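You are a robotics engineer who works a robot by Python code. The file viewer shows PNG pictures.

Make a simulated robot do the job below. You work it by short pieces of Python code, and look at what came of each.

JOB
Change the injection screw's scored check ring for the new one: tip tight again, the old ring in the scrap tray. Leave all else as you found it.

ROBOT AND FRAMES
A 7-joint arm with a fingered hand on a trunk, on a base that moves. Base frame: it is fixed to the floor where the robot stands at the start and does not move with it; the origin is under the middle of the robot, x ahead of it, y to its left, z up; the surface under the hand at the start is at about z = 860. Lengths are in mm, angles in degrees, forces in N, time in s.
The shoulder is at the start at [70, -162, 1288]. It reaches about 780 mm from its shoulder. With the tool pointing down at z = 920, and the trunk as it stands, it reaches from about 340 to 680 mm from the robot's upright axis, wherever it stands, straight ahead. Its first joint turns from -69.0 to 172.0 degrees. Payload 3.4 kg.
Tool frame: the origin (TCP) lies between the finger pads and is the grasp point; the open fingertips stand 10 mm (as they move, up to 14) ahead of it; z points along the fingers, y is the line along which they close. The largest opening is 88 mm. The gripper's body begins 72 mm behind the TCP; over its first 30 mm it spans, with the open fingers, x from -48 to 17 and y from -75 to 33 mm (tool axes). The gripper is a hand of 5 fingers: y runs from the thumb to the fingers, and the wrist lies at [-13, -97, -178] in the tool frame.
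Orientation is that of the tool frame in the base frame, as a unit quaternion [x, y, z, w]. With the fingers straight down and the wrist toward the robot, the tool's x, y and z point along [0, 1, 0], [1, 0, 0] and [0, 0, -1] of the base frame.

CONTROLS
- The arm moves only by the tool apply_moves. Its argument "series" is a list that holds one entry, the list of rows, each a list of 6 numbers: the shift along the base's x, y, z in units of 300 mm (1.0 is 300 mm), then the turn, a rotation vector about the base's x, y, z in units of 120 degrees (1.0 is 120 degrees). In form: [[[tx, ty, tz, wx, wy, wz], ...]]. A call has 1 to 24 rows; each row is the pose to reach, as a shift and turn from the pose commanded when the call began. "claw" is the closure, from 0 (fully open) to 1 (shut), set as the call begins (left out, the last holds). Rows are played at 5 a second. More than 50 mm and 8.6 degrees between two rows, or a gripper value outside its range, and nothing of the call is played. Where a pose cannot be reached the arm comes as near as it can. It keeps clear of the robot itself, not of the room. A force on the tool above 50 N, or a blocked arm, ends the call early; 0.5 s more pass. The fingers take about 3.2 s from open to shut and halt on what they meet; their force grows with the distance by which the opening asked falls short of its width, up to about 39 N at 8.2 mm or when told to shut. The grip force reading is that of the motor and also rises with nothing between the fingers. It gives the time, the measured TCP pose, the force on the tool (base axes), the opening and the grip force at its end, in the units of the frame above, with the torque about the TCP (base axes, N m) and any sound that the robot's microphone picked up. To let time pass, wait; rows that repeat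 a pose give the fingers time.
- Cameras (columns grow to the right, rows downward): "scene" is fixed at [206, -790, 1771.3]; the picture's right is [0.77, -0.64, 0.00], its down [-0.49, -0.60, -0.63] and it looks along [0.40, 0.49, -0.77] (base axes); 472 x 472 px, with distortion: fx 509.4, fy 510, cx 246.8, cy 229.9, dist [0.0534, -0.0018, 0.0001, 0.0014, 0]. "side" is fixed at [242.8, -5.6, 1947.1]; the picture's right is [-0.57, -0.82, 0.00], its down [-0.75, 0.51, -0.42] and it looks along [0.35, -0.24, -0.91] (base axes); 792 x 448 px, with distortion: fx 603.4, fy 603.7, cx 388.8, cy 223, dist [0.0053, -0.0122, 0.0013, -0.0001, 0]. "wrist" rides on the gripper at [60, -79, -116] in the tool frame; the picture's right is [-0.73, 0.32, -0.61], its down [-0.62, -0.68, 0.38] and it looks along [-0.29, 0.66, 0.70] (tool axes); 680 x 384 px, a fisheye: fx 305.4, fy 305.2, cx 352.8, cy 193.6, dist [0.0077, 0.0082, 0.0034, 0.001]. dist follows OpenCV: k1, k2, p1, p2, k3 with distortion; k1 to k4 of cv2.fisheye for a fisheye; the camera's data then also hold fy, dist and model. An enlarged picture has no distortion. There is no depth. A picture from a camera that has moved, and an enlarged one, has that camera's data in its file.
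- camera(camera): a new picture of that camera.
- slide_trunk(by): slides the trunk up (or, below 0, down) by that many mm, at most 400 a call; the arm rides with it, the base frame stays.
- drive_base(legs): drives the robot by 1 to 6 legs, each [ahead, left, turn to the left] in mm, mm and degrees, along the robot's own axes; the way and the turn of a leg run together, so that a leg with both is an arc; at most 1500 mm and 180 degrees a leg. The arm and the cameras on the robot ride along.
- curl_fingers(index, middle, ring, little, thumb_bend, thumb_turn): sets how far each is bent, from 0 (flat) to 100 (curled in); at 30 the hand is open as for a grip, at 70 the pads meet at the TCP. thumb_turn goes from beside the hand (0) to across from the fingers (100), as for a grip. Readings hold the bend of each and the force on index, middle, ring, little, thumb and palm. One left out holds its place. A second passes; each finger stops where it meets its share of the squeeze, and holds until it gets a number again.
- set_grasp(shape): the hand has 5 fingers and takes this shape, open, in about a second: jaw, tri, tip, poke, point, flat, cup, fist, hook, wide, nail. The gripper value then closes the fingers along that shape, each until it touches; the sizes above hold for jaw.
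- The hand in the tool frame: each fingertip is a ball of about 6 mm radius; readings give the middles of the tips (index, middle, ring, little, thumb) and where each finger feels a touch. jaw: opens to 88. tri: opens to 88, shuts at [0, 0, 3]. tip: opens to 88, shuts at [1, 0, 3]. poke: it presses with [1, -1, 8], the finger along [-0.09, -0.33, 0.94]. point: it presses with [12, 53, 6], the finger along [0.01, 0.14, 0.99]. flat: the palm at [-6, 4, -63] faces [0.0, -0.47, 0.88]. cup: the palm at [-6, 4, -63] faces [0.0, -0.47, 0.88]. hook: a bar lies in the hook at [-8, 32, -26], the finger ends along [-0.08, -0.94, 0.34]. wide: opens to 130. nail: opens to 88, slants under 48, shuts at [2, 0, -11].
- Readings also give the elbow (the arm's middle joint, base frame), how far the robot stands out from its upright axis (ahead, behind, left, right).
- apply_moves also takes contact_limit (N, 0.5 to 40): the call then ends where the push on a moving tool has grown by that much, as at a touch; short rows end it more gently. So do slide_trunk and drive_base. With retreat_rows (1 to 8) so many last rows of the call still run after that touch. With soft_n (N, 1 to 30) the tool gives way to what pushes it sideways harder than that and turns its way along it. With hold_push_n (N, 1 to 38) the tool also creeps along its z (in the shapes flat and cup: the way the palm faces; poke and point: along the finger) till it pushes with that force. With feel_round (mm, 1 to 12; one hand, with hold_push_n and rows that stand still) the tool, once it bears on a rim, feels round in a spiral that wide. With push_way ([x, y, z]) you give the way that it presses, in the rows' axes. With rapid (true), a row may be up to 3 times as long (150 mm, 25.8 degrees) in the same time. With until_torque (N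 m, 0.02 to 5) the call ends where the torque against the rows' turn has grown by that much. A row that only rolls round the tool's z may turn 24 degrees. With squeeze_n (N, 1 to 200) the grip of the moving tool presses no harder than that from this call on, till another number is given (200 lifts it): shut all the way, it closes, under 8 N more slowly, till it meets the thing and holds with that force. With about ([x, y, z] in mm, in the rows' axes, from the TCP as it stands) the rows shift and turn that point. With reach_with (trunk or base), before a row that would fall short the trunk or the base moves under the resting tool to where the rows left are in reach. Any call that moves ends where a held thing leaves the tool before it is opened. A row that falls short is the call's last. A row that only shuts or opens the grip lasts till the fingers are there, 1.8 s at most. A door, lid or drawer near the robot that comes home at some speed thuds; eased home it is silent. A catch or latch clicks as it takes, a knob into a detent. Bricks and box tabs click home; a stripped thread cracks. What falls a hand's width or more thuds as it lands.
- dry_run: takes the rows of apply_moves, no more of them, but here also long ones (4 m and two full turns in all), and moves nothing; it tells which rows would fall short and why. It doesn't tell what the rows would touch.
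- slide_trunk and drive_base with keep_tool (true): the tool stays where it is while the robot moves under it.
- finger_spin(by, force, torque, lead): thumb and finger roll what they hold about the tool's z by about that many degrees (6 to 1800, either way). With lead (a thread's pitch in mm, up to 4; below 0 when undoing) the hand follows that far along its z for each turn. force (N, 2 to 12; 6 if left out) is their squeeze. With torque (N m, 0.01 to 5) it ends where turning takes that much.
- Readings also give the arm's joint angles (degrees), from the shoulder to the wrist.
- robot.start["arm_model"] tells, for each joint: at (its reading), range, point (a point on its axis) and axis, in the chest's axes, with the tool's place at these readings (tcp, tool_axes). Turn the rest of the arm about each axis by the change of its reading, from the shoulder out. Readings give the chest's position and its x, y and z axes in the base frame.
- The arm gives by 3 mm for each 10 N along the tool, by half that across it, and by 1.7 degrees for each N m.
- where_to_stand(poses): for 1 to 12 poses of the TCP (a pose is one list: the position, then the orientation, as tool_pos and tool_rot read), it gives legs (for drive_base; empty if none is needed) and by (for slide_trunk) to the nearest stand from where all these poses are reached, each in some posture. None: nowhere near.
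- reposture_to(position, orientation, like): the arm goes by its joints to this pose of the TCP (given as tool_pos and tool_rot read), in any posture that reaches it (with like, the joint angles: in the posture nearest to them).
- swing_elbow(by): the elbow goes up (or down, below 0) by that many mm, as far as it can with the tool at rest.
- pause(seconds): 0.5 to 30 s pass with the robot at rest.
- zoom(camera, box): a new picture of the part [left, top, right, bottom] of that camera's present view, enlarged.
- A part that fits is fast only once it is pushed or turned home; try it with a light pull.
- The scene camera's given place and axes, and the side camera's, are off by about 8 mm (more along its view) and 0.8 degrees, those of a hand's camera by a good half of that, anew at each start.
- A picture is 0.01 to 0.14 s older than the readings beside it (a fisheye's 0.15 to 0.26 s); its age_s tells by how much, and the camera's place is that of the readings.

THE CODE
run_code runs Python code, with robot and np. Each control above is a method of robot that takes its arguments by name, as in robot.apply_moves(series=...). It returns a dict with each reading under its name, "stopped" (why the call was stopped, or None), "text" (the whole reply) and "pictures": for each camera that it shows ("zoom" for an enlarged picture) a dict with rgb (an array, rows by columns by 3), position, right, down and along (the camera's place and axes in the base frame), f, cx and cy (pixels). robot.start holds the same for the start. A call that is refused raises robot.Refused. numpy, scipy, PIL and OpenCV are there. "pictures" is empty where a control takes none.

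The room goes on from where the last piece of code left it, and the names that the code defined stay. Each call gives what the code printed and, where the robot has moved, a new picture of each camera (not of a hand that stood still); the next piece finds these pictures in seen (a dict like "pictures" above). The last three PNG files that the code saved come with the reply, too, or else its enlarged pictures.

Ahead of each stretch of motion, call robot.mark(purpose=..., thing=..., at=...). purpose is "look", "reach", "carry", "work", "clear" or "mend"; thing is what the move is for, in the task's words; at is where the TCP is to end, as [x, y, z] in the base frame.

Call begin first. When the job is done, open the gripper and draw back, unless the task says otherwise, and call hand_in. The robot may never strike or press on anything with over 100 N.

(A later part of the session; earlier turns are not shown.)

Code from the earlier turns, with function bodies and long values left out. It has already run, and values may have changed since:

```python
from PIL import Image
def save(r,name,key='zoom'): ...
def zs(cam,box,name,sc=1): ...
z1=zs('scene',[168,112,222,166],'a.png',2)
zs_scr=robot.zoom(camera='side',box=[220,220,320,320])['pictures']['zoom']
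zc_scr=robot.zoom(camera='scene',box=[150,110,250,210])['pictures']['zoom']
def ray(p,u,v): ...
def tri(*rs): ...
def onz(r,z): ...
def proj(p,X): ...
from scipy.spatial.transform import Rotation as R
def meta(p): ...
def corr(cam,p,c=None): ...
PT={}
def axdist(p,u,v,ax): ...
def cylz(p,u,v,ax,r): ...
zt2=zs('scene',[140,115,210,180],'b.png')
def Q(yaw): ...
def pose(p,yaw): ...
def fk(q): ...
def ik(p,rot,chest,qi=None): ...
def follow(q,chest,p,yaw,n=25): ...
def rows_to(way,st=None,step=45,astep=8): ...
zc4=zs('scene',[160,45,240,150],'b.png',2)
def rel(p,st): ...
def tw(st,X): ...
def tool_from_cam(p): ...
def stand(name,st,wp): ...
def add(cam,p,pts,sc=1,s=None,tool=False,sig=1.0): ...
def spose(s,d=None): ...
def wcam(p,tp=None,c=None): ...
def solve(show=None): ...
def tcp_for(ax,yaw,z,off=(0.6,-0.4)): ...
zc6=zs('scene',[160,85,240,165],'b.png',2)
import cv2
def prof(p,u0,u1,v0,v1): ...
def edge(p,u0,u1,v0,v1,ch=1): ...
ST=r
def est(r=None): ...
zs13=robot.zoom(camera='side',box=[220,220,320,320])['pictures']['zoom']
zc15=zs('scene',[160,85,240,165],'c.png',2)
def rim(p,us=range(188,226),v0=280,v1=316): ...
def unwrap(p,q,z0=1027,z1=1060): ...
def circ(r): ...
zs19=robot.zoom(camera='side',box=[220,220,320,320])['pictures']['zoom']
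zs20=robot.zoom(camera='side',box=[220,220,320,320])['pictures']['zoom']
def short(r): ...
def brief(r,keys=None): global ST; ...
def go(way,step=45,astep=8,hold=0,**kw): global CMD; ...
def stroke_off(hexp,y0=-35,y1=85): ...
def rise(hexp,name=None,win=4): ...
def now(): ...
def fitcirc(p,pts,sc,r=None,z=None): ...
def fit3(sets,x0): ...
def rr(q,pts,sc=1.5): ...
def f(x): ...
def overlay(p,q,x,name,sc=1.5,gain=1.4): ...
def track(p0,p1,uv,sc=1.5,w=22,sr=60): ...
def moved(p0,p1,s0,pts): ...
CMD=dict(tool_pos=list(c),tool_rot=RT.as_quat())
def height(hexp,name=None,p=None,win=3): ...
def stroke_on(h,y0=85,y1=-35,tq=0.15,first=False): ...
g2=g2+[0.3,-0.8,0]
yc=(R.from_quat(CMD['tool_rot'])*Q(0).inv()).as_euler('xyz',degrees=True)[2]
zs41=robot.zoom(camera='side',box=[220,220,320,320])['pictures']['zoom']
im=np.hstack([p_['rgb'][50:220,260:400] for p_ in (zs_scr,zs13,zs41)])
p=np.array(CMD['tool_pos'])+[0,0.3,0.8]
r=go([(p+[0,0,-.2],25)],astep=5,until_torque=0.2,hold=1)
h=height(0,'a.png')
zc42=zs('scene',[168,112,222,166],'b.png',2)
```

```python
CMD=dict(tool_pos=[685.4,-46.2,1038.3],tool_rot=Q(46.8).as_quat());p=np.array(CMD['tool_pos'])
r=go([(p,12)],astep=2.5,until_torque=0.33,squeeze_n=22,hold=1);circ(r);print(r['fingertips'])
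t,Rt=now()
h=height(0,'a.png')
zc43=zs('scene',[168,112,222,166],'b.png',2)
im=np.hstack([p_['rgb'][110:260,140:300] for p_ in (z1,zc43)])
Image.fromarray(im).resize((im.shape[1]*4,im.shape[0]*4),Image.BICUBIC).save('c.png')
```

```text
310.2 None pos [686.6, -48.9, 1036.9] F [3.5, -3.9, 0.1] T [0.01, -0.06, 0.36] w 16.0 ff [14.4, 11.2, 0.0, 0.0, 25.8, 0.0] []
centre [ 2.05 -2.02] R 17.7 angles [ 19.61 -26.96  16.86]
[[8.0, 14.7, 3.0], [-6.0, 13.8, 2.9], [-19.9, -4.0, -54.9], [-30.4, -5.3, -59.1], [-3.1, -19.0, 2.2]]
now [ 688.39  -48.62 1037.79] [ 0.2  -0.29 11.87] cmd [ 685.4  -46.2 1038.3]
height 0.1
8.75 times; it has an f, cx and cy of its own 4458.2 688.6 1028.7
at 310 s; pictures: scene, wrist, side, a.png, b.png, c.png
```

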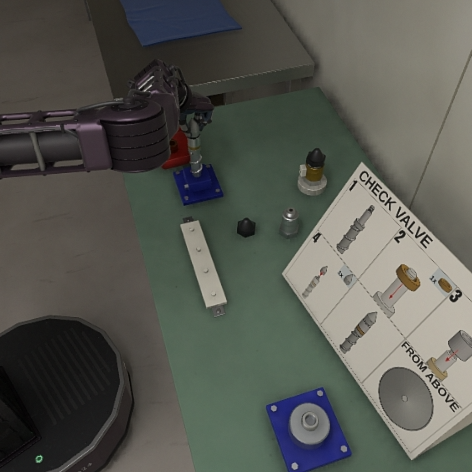

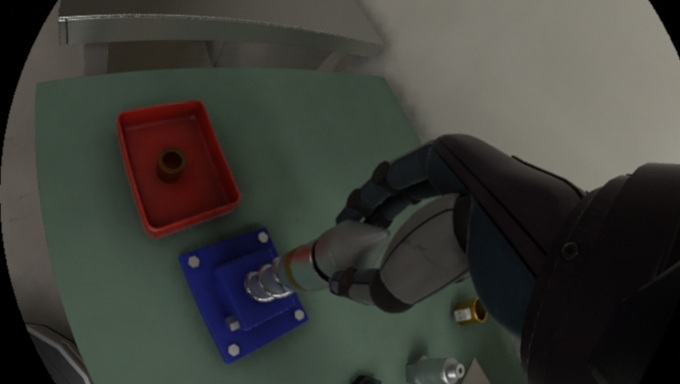

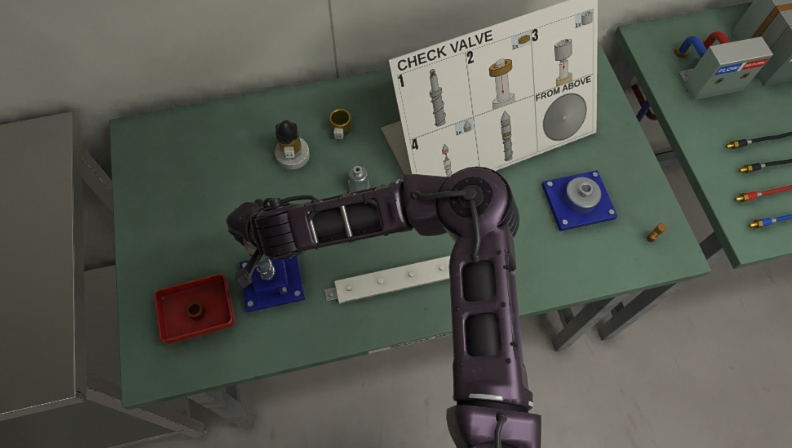

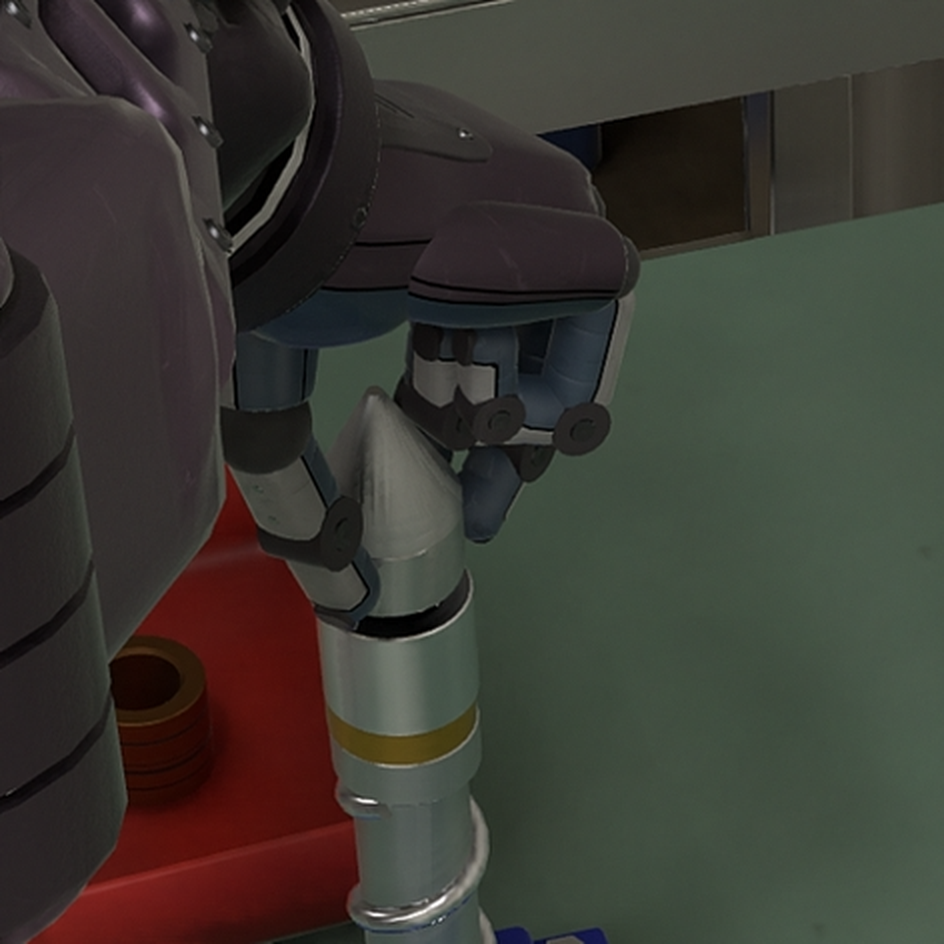

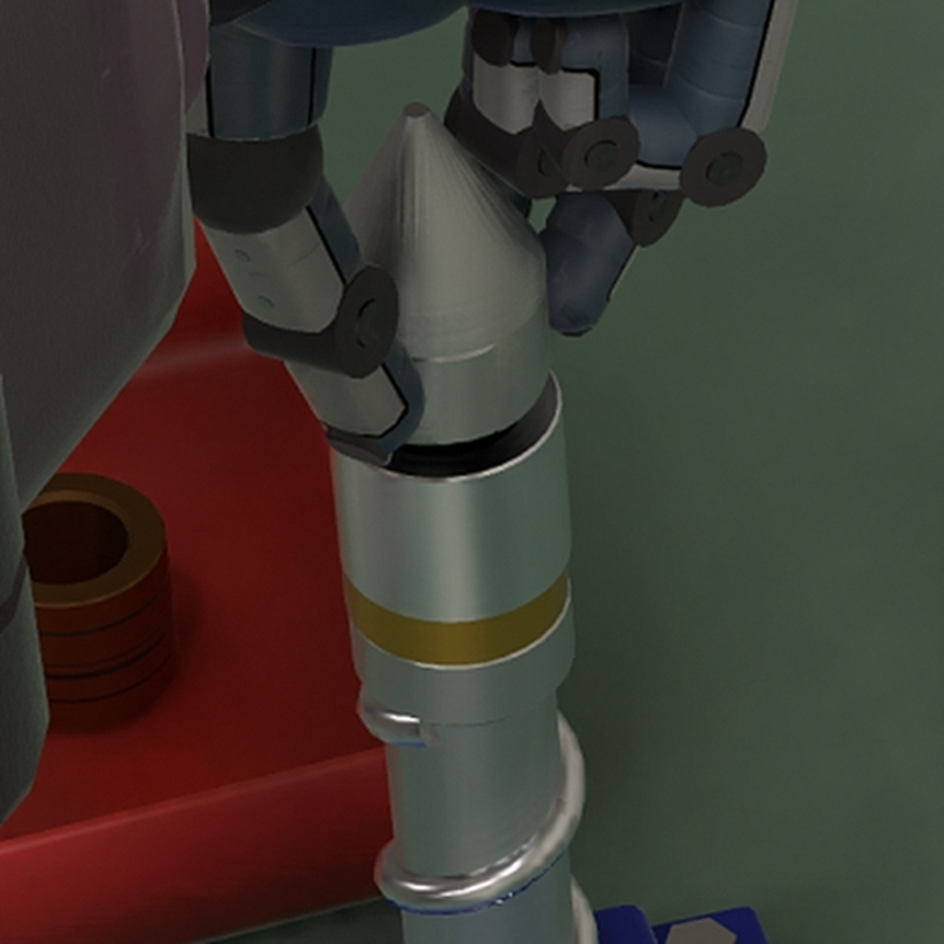

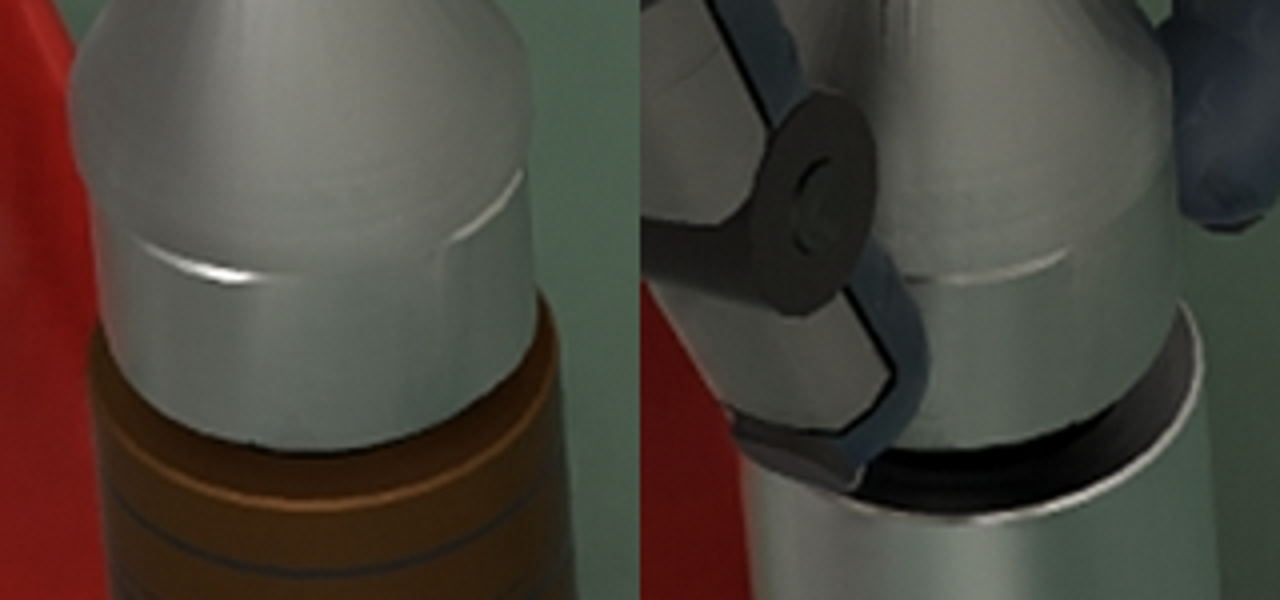

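```python
A=PT['apex'].copy()
def unw(p,q,z0=1036,z1=1047):
    th=np.radians(np.arange(160,320,0.2));zz=np.arange(z1,z0,-0.1);TH,Z=np.meshgrid(th,zz)
    X=np.stack([A[0]+14.2*np.cos(TH),A[1]+14.2*np.sin(TH),Z],-1)-q['position'];d=X@q['along']
    u=q['cx']+q['f']*(X@q['right'])/d;v=q['cy']+q['f']*(X@q['down'])/d
    im=cv2.remap(p['rgb'],u.astype(np.float32),v.astype(np.float32),cv2.INTER_CUBIC).astype(float).mean(2)
    o=np.clip(128+8*(cv2.GaussianBlur(im,(0,0),1.2)-cv2.GaussianBlur(im,(0,0),14)),0,255).astype(np.uint8);o[:8,::50]=255;return o
p=np.array(CMD['tool_pos'])
r=go([(p,-10)],astep=2.5,until_torque=0.4,hold=1);circ(r);print(r['fingertips'])
zc44=zs('scene',[168,112,222,166],'b.png',2)
Image.fromarray(np.vstack([unw(p_,corr('scene',meta(p_))) for p_ in (z1,zc42,zc43,zc44)])).save('c.png')
def rim2(p_): return rim(p_,range(215,255),200,228)
print([((rim2(z1)-rim2(p_))/3.07).mean().round(3) for p_ in (zc43,zc44)])
```

```text
312.3 None pos [691.4, -43.8, 1037.6] F [14.3, 5.1, 0.6] T [-0.01, 0.01, 0.08] w 13.0 ff [19.5, 10.1, 0.0, 0.0, 0.1, 0.0] []
centre [10.91 50.63] R 42.9 angles [-173.97 -155.9    -2.4 ]
[[6.4, 8.0, 2.1], [-6.6, 11.5, 1.7], [-19.9, -4.0, -54.9], [-30.4, -5.3, -59.1], [12.7, 7.8, -8.1]]
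8.75 times; it has an f, cx and cy of its own 4458.2 688.6 1028.7
[np.float64(0.121), np.float64(0.083)]
at 312 s; pictures: scene, wrist, side, b.png, c.png
```

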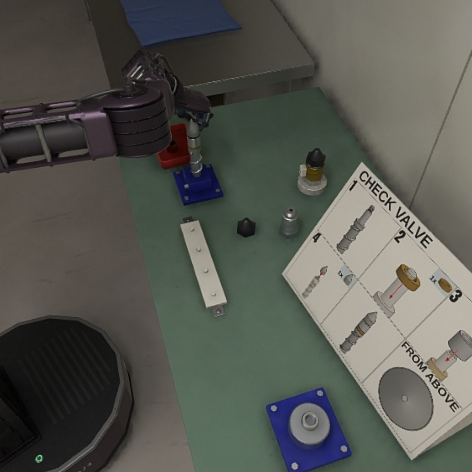

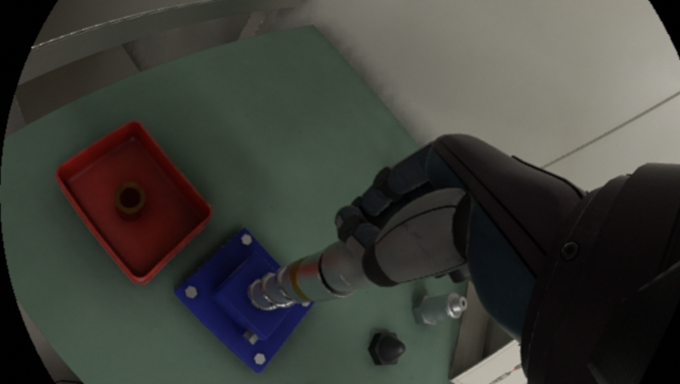

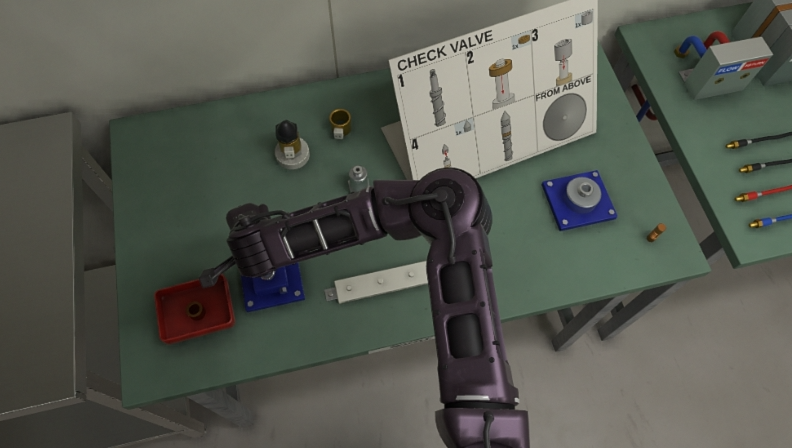

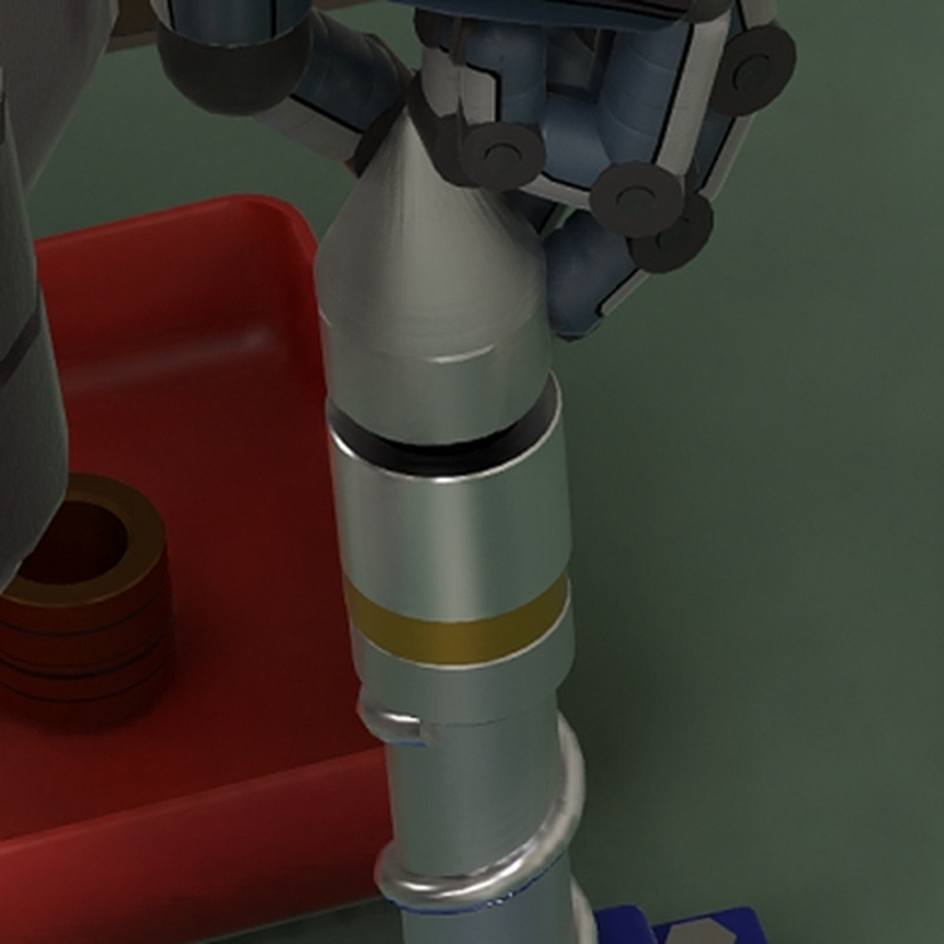

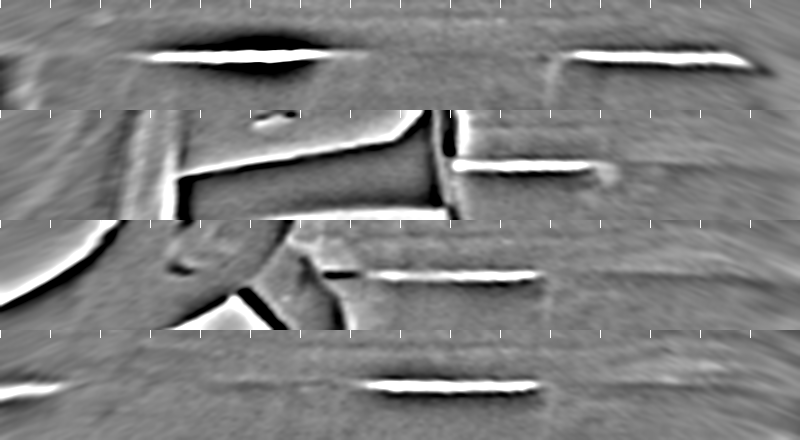

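```python
robot.mark(purpose='mend',thing='screw tip',at=[685.4,-46.7,1038.5])
p=np.array(CMD['tool_pos']);e=np.array([2,9,4.])
r=go([(p+e*0.6,-10),(p+e,-10),(p+e,-10),(p+e,-10),(p+e,-10),(p+e,-8),(p+e,-4),(p+e*0.5,10),(p,25)],claw=0.48,hold=1);print(r['fingertips'])
t,Rt=now()
zw45=zs('wrist',[280,170,440,330],'a.png',1.5)
zc45=zs('scene',[168,112,222,166],'b.png',2)
Image.fromarray(np.vstack([unw(p_,corr('scene',meta(p_))) for p_ in (z1,zc44,zc45)])).save('c.png')
print([((rim2(z1)-rim2(p_))/3.07).mean().round(3) for p_ in (zc43,zc44,zc45)])
```

```text
314.9 None pos [685.6, -46.0, 1038.2] F [-0.3, 0.2, 0.8] T [0.01, -0.04, -0.01] w 46.1 ff [0.1, 0.1, 0.1, 0.0, 0.0, 0.0] []
[[7.4, 28.2, 3.3], [-8.3, 28.8, 2.9], [-20.8, -6.0, -45.3], [-30.7, -6.6, -52.3], [0.3, -30.3, 2.5]]
now [ 684.56  -44.81 1038.48] [ 0.21  0.3  24.53] cmd [ 685.4  -46.2 1038.3]
3.87 times; it has an f, cx and cy of its own 1182.6 307.9 95.8
8.75 times; it has an f, cx and cy of its own 4458.2 688.6 1028.7
[np.float64(0.121), np.float64(0.083), np.float64(0.111)]
at 315 s; pictures: scene, wrist, side, a.png, b.png, c.png
```

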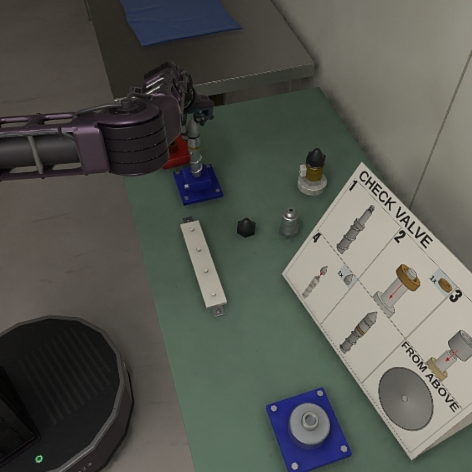

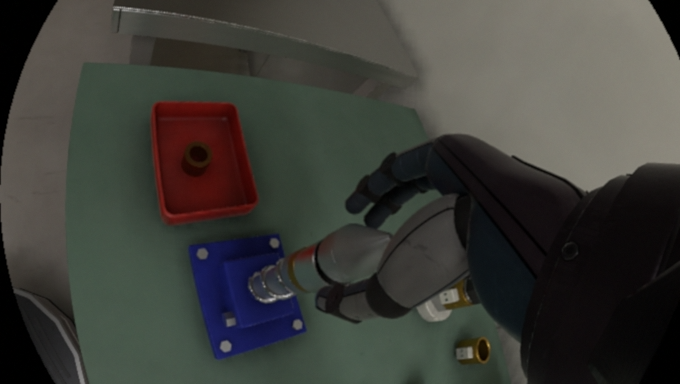

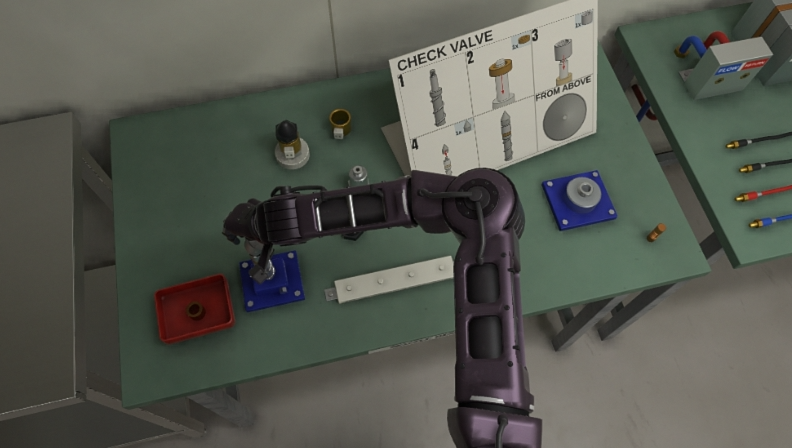

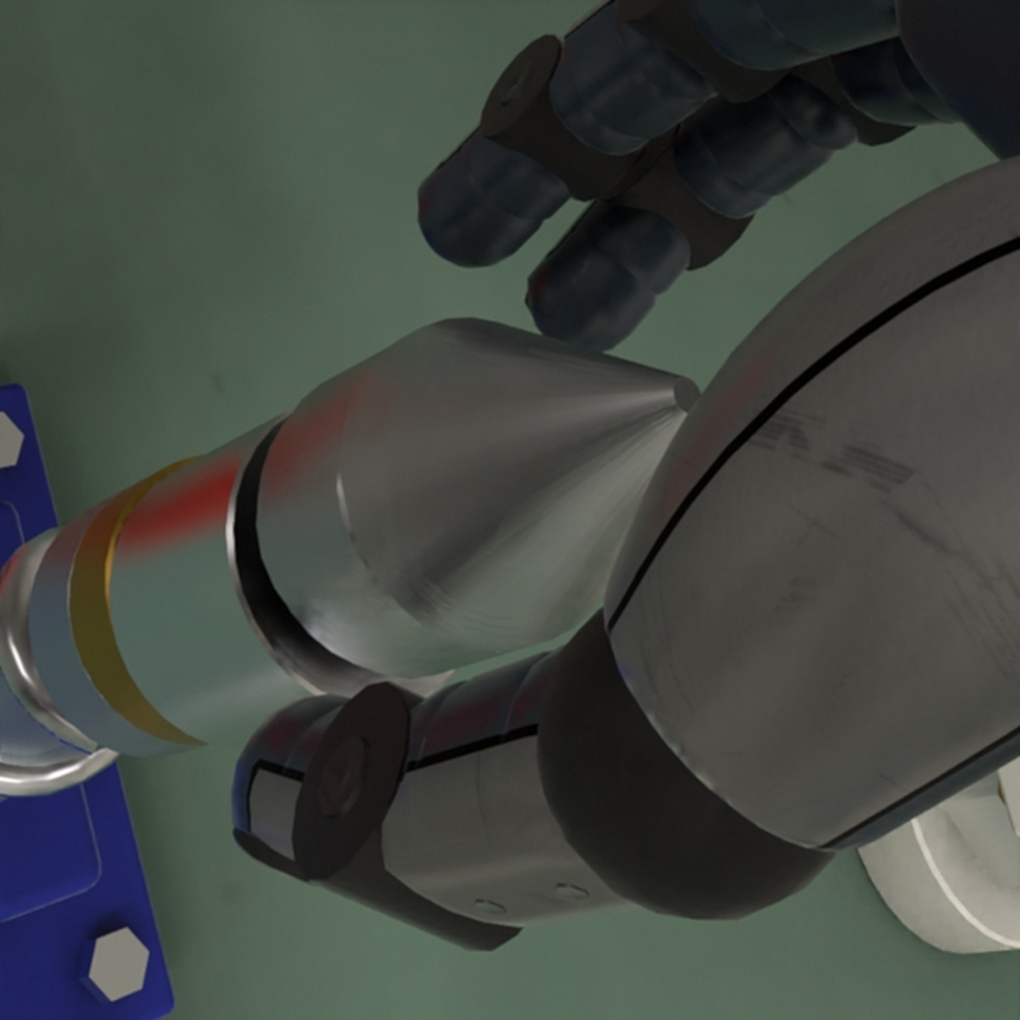

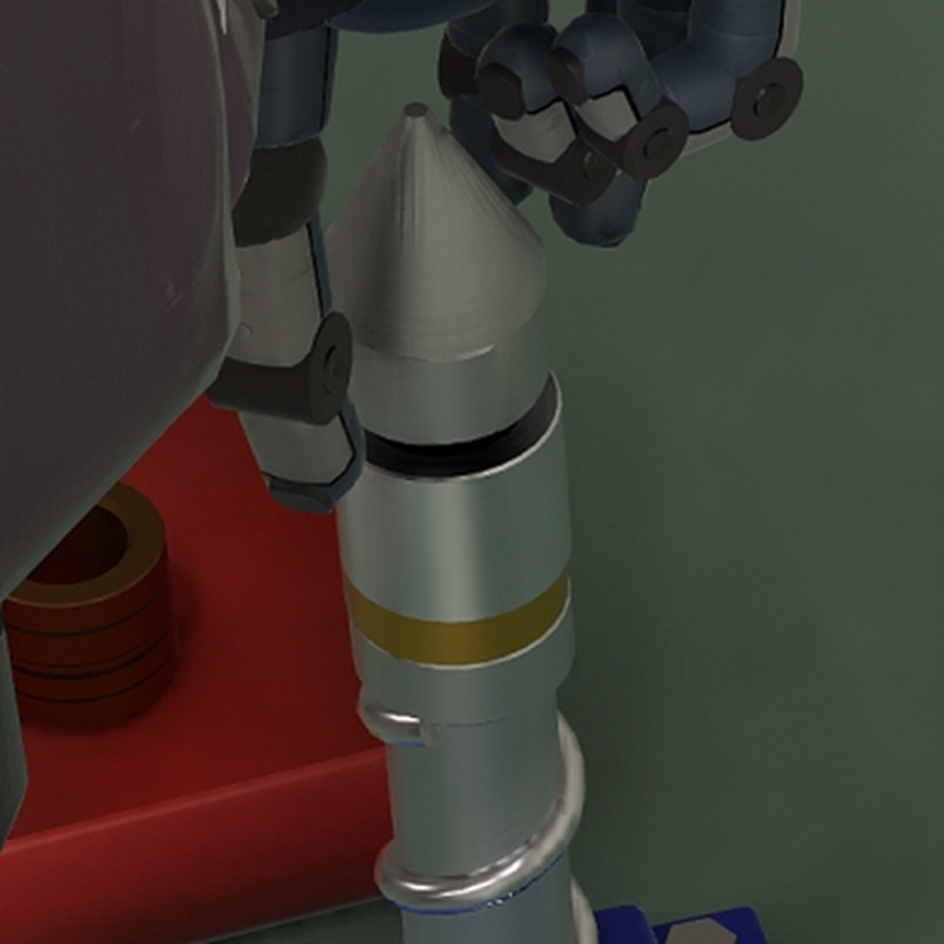

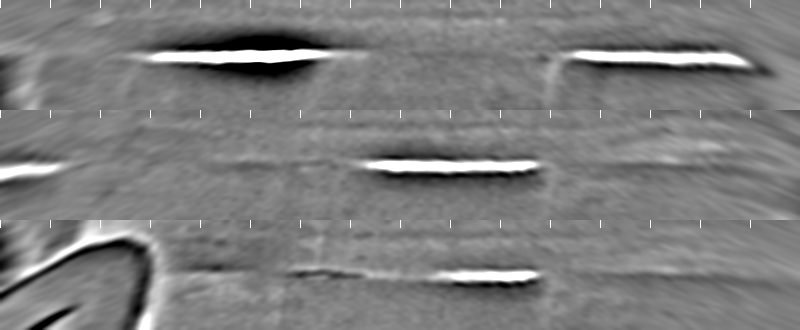

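```python
robot.mark(purpose='work',thing='screw tip',at=[685.4,-46.7,1038.5])
p=np.array(CMD['tool_pos'])+[0.3,-0.9,0.3]
r=go([(p,25)],claw=1.0,squeeze_n=31,hold=6);circ(r);print(r['fingertips'])
r=go([(p,1)],astep=2.5,until_torque=0.55);circ(r);print(r['fingertips'])
zc46=zs('scene',[168,112,222,166],'b.png',2)
Image.fromarray(np.vstack([unw(p_,corr('scene',meta(p_))) for p_ in (z1,zc44,zc46)])).save('c.png')
print([((rim2(z1)-rim2(p_))/3.07).mean().round(3) for p_ in (zc45,zc46)])
```

```text
317.8 None pos [683.8, -47.0, 1038.6] F [-3.19, 2.05, 0.18] T [0.06, -0.06, -0.04] w 14.7 ff [20.9, 18.8, 0.0, 0.1, 29.1, 0.1] []
centre [-2.45  0.01] R 17.4 angles [ 45.37 -33.38  -7.45]
[[9.9, 12.2, 2.5], [-12.0, 14.5, 2.3], [-21.1, -4.9, -54.4], [-30.7, -4.4, -58.7], [-0.2, -17.2, 2.2]]
321.3 stopped in row 10: the held thing left the tool; the commanded pose is now the measured one pos [695.9, -43.7, 1042.0] F [14.0, 4.4, -3.8] T [0.02, -0.02, 0.1] w 1.6 ff [0.0, 11.9, 0.0, 0.0, 0.0, 0.0] []
['stopped in row 10: the held thing left the tool; the commanded pose is now the measured one']
centre [ 1.14 23.99] R 19.6 angles [ 164.71 -156.73  -41.83]
[[6.3, 5.1, 3.4], [-6.6, 6.0, 2.9], [-21.1, -3.5, -54.3], [-30.7, -4.4, -58.7], [14.2, 9.4, -5.7]]
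8.75 times; it has an f, cx and cy of its own 4458.2 688.6 1028.7
[np.float64(0.111), np.float64(0.088)]
at 321 s; pictures: scene, wrist, side, b.png, c.png
```

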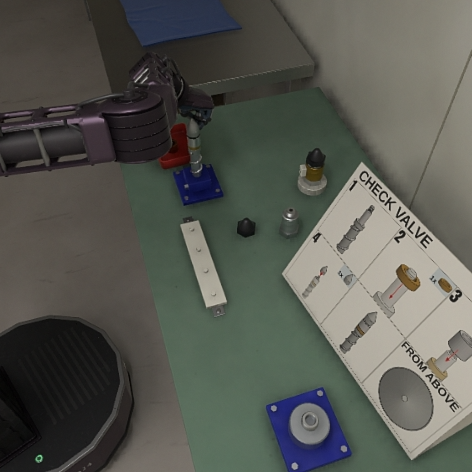

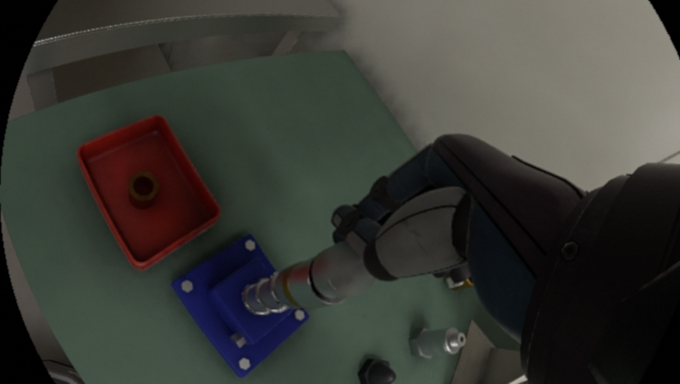

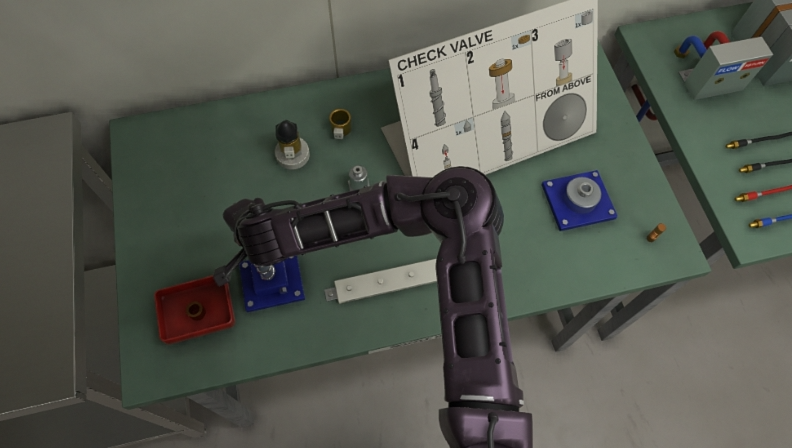

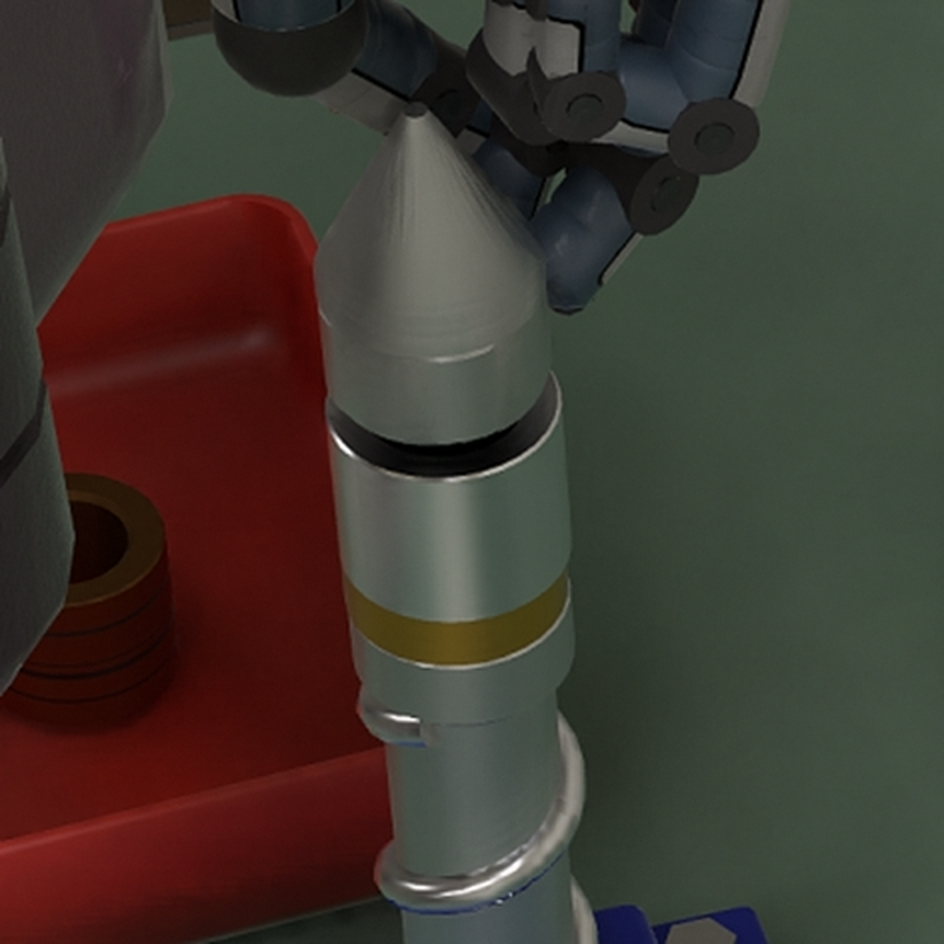

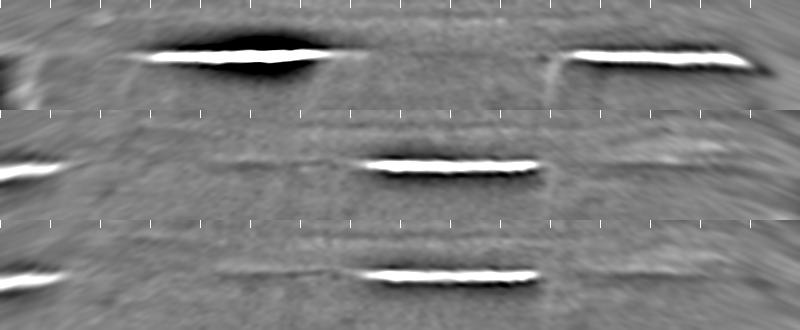

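```python
def sub(d):
    k=int(np.argmax(d));lo=max(k-2,0);w=np.maximum(d[lo:k+3]-0.15*d[k],0);return (np.arange(lo,lo+len(w))*w).sum()/w.sum()
def chroma(p_):
    a=p_['rgb'].astype(float);return (a[...,1]-a[...,0])
def lineh(p_,us,v0,v1):
    G=p_['rgb'].astype(float).sum(2);return np.array([v0+sub(np.abs(np.diff(G[v0:v1,u]))) for u in us])
for n,p_ in dict(zc43=zc43,zc44=zc44,zc45=zc45,zc46=zc46).items():
    print(n,'apex top',((lineh(z1,range(205,212),47,54)-lineh(p_,range(205,212),47,54))/3.07).round(2),'collar',((lineh(z1,range(215,245),326,338)-lineh(p_,range(215,245),326,338))/3.07).mean().round(3))
    d=(rim(z1,range(190,268),186,228)-rim(p_,range(190,268),186,228))/3.07;print('  rim',np.median(d).round(3),d[::6])
im=np.hstack([p_['rgb'][42:72,193:223] for p_ in (z1,zc43,zc45,zc46)])
im=np.array(Image.fromarray(np.clip(im*1.7,0,255).astype(np.uint8)).resize((im.shape[1]*12,im.shape[0]*12),Image.BICUBIC));im[111,::3]=255;im[200,::3]=255
Image.fromarray(im).save('a.png')
pn=robot.zoom(camera='scene',box=[160,85,240,165])['pictures']['zoom']
im=np.hstack([p_['rgb'][185:205,177:197] for p_ in (zc6,zc15,pn)])
im=np.array(Image.fromarray(np.clip(im*1.7,0,255).astype(np.uint8)).resize((im.shape[1]*18,im.shape[0]*18),Image.BICUBIC));im[150,::3]=255;im[225,::3]=255
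Image.fromarray(im).save('b.png')
```

```text
zc43 apex top [ 0.03 -0.05 -0.13 -0.07  0.14  0.01  0.01] collar -0.149
  rim 0.111 [ 0.4   2.36 -0.44 -0.04  0.08  0.12  0.19  0.16  0.05  0.18 -0.02 -0.06  0.18]
zc44 apex top [ 0.42 -0.42 -0.39 -0.22 -0.35  0.6   0.87] collar -0.163
  rim -0.0 [ 0.01 -0.16 -0.4  -0.13  0.01  0.06  0.16  0.14  0.04  0.15 -0.01 -0.08  0.2 ]
zc45 apex top [ 0.04 -0.11 -0.09 -0.05  0.1   0.09  0.01] collar -0.14
  rim 0.054 [ 0.06 -0.11 -0.38 -0.04  0.07  0.11  0.18  0.15  0.05  0.18 -0.03 -0.06  0.21]
zc46 apex top [ 0.7  -0.06 -0.08  0.02  0.08  0.17  0.08] collar -0.153
  rim 0.017 [-0.01 -0.14 -0.41 -0.07  0.03  0.09  0.17  0.05  0.04  0.16 -0.02 -0.05 -5.29]
at 321 s; pictures: a.png, b.png
```

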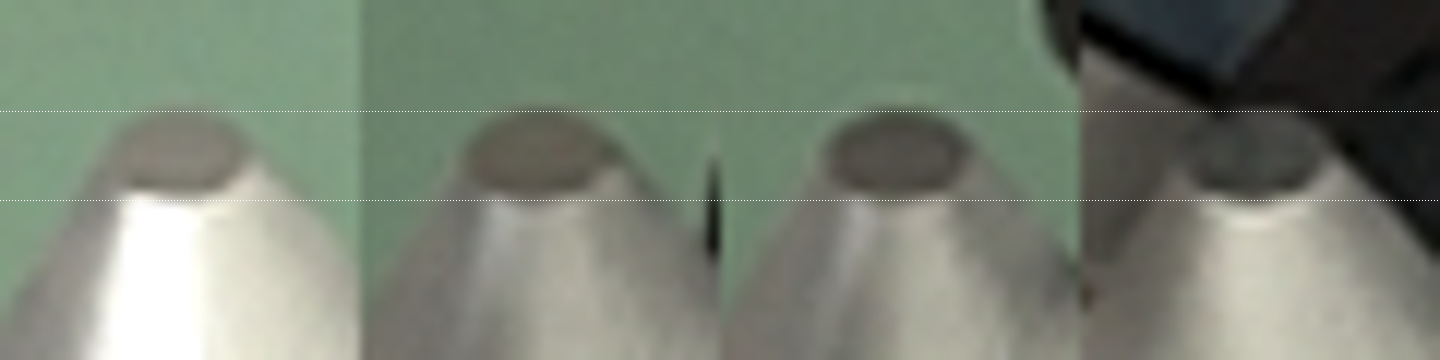

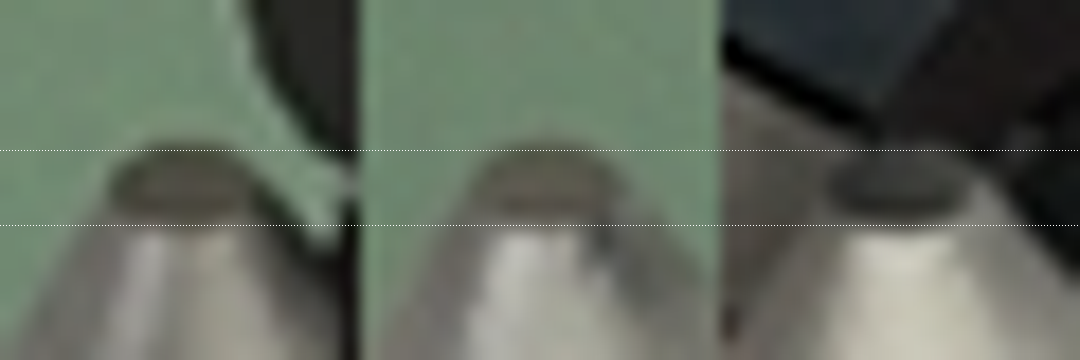

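```python
def cone_z(p_,side,zr):
    q=corr('scene',meta(p_));v=A-q['position'];v[2]=0;v/=np.linalg.norm(v);rt=np.array([v[1],-v[0],0])*side
    img=(p_['rgb'].astype(np.float32));out=[]
    for z in np.arange(zr[0],zr[1],0.2):
        r0=(14.4-(z-(A[2]-24.6))*0.528)*1.1;s_=np.arange(-1.8,1.81,0.1)
        uv=np.array([proj(q,np.r_[A[:2],z]+rt*(r0+x)) for x in s_],np.float32)
        c=cv2.remap(img,uv[None,:,0].copy(),uv[None,:,1].copy(),cv2.INTER_LINEAR)[0];out.append(c[:,1]-c[:,0])
    m=np.mean(out,0);a=(m-m[:5].mean())/(m[-5:].mean()-m[:5].mean());return round(float((1.8-a.sum()*0.1)/0.58),3),m[::4].round(0)
for n,p_ in dict(z1=z1,zc_scr=zc_scr,zc4=zc4,zt2=zt2,zc15=zc15,zc43=zc43,zc44=zc44,zc45=zc45,zc46=zc46,pn=pn).items():
    print(n,cone_z(p_,-1,(1050,1058)),cone_z(p_,-1,(1058,1066))[0],cone_z(p_,1,(1050,1056))[0])
Image.fromarray(np.vstack([unwrap(p_,corr('side',meta(p_)),1034,1048) for p_ in (zs_scr,zs13,zs19,zs20,zs41)])).save('a.png')
```

```text
z1 (-0.099, array([-2., -2., -2., -2., -2.,  1.,  7., 12., 10.,  5.], dtype=float32)) 0.691 0.784
zc_scr (0.325, array([-2., -2., -2., -2., -1.,  1.,  4.,  7.,  7.,  5.], dtype=float32)) 0.859 0.581
zc4 (0.279, array([-2., -2., -2., -2., -1.,  1.,  3.,  6.,  6.,  4.], dtype=float32)) 0.845 0.478
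zt2 (0.329, array([-2., -2., -2., -2., -1.,  1.,  5., 10., 10.,  6.], dtype=float32)) 0.952 0.517
zc15 (0.237, array([-2., -2., -2., -2., -1.,  1.,  5.,  8.,  8.,  5.], dtype=float32)) 1.116 0.875
zc43 (-0.298, array([0., 1., 1., 2., 3., 3., 5., 6., 6., 5.], dtype=float32)) 0.703 0.773
zc44 (-0.051, array([-2., -2., -2., -2., -2.,  0.,  6.,  9.,  8.,  4.], dtype=float32)) 1.767 1.407
zc45 (0.739, array([-2., -2., -2., -2., -2.,  1.,  6., 10., 12., 11.], dtype=float32)) 0.737 1.213
zc46 (0.045, array([-2., -2., -2., -2., -2.,  0.,  6., 10.,  8.,  4.], dtype=float32)) 0.777 0.179
pn (0.421, array([-2., -2., -2., -2., -2.,  0.,  3.,  6.,  7.,  4.], dtype=float32)) 1.121 -0.177
at 321 s; pictures: a.png
```

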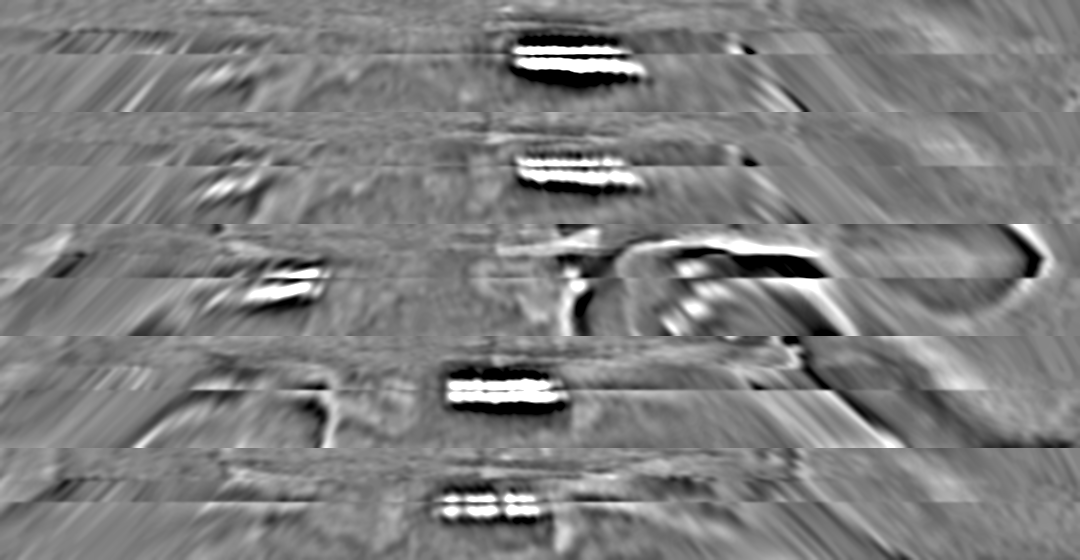

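```python
CMD=dict(tool_pos=ST['tool_pos'],tool_rot=ST['tool_rot']);c=np.array(CMD['tool_pos']);rt=R.from_quat(ST['tool_rot'])
robot.mark(purpose='clear',thing='screw tip',at=[590,-150,1130])
e=np.array([-3,6,2.])
r=go([(c+e*0.7,rt),(c+e,rt),(c+e,rt),(c+e,rt),(c+e+[0,0,3],rt),(c+e+[0,0,10],rt),(c+e+[0,0,25],rt),(c+e+[0,0,50],rt),([670,-62,1120],0),([590,-150,1130],0)],claw=0.2,step=35)
zc50=zs('scene',[168,112,222,166],'a.png',2)
zs50=zs('side',[140,100,480,355],'b.png',1.5)
zc51=robot.zoom(camera='scene',box=[150,110,250,210])['pictures']['zoom'];zs51=robot.zoom(camera='side',box=[220,220,320,320])['pictures']['zoom'];zt51=robot.zoom(camera='scene',box=[140,115,210,180])['pictures']['zoom']
def shift(p0,p1,box):
    u0,v0,u1,v1=box;f_=lambda p_:cv2.GaussianBlur(p_['rgb'][v0:v1,u0:u1].astype(np.float32).mean(2),(0,0),0.8)
    cc,W=cv2.findTransformECC(f_(p0),f_(p1),np.eye(2,3,dtype=np.float32),cv2.MOTION_TRANSLATION,(3,200,1e-7),None,1);return round(cc,3),W[:,2]
print('apex z1',shift(z1,zc50,(190,40,226,75)),'cone',shift(z1,zc50,(165,40,285,135)),'static',shift(z1,zc50,(170,335,300,470)))
print('scr',shift(zc_scr,zc51,(180,30,215,60)),'t',shift(zt2,zt51,(330,25,370,60)),'side',shift(zs_scr,zs51,(275,62,365,125)))
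im=np.hstack([p_['rgb'][40:260,140:300] for p_ in (z1,zc50)])
Image.fromarray(im).resize((im.shape[1]*4,im.shape[0]*4),Image.BICUBIC).save('c.png')
```

```text
324.7 None pos [586.2, -150.4, 1129.6] F [-0.3, -0.2, 0.5] T [0.0, -0.01, 0.0] w 67.8 ff [0.0, 0.1, 0.0, 0.0, 0.0, 0.1] []
8.75 times; it has an f, cx and cy of its own 4458.2 688.6 1028.7
1.75 times; it has an f, cx and cy of its own 1058.7 534.1 215.9
Traceback (most recent call last):
  File "code73", line 12, in <module>
    print('apex z1',shift(z1,zc50,(190,40,226,75)),'cone',shift(z1,zc50,(165,40,285,135)),'static',shift(z1,zc50,(170,335,300,470)))
                    ~~~~~^^^^^^^^^^^^^^^^^^^^^^^^^
  File "code73", line 11, in shift
    cc,W=cv2.findTransformECC(f_(p0),f_(p1),np.eye(2,3,dtype=np.float32),cv2.MOTION_TRANSLATION,(3,200,1e-7),None,1);return round(cc,3),W[:,2]
         ~~~~~~~~~~~~~~~~~~~~^^^^^^^^^^^^^^^^^^^^^^^^^^^^^^^^^^^^^^^^^^^^^^^^^^^^^^^^^^^^^^^^^^^^^^^^^^^^^^^^^^^^^^^
cv2.error: OpenCV(4.12.0) /io/opencv/modules/video/src/ecc.cpp:589: error: (-7:Iterations do not converge) The algorithm stopped before its convergence. The correlation is going to be minimized. Images may be uncorrelated or non-overlapped in function 'findTransformECC'
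at 325 s; pictures: scene, wrist, side, a.png, b.png
```

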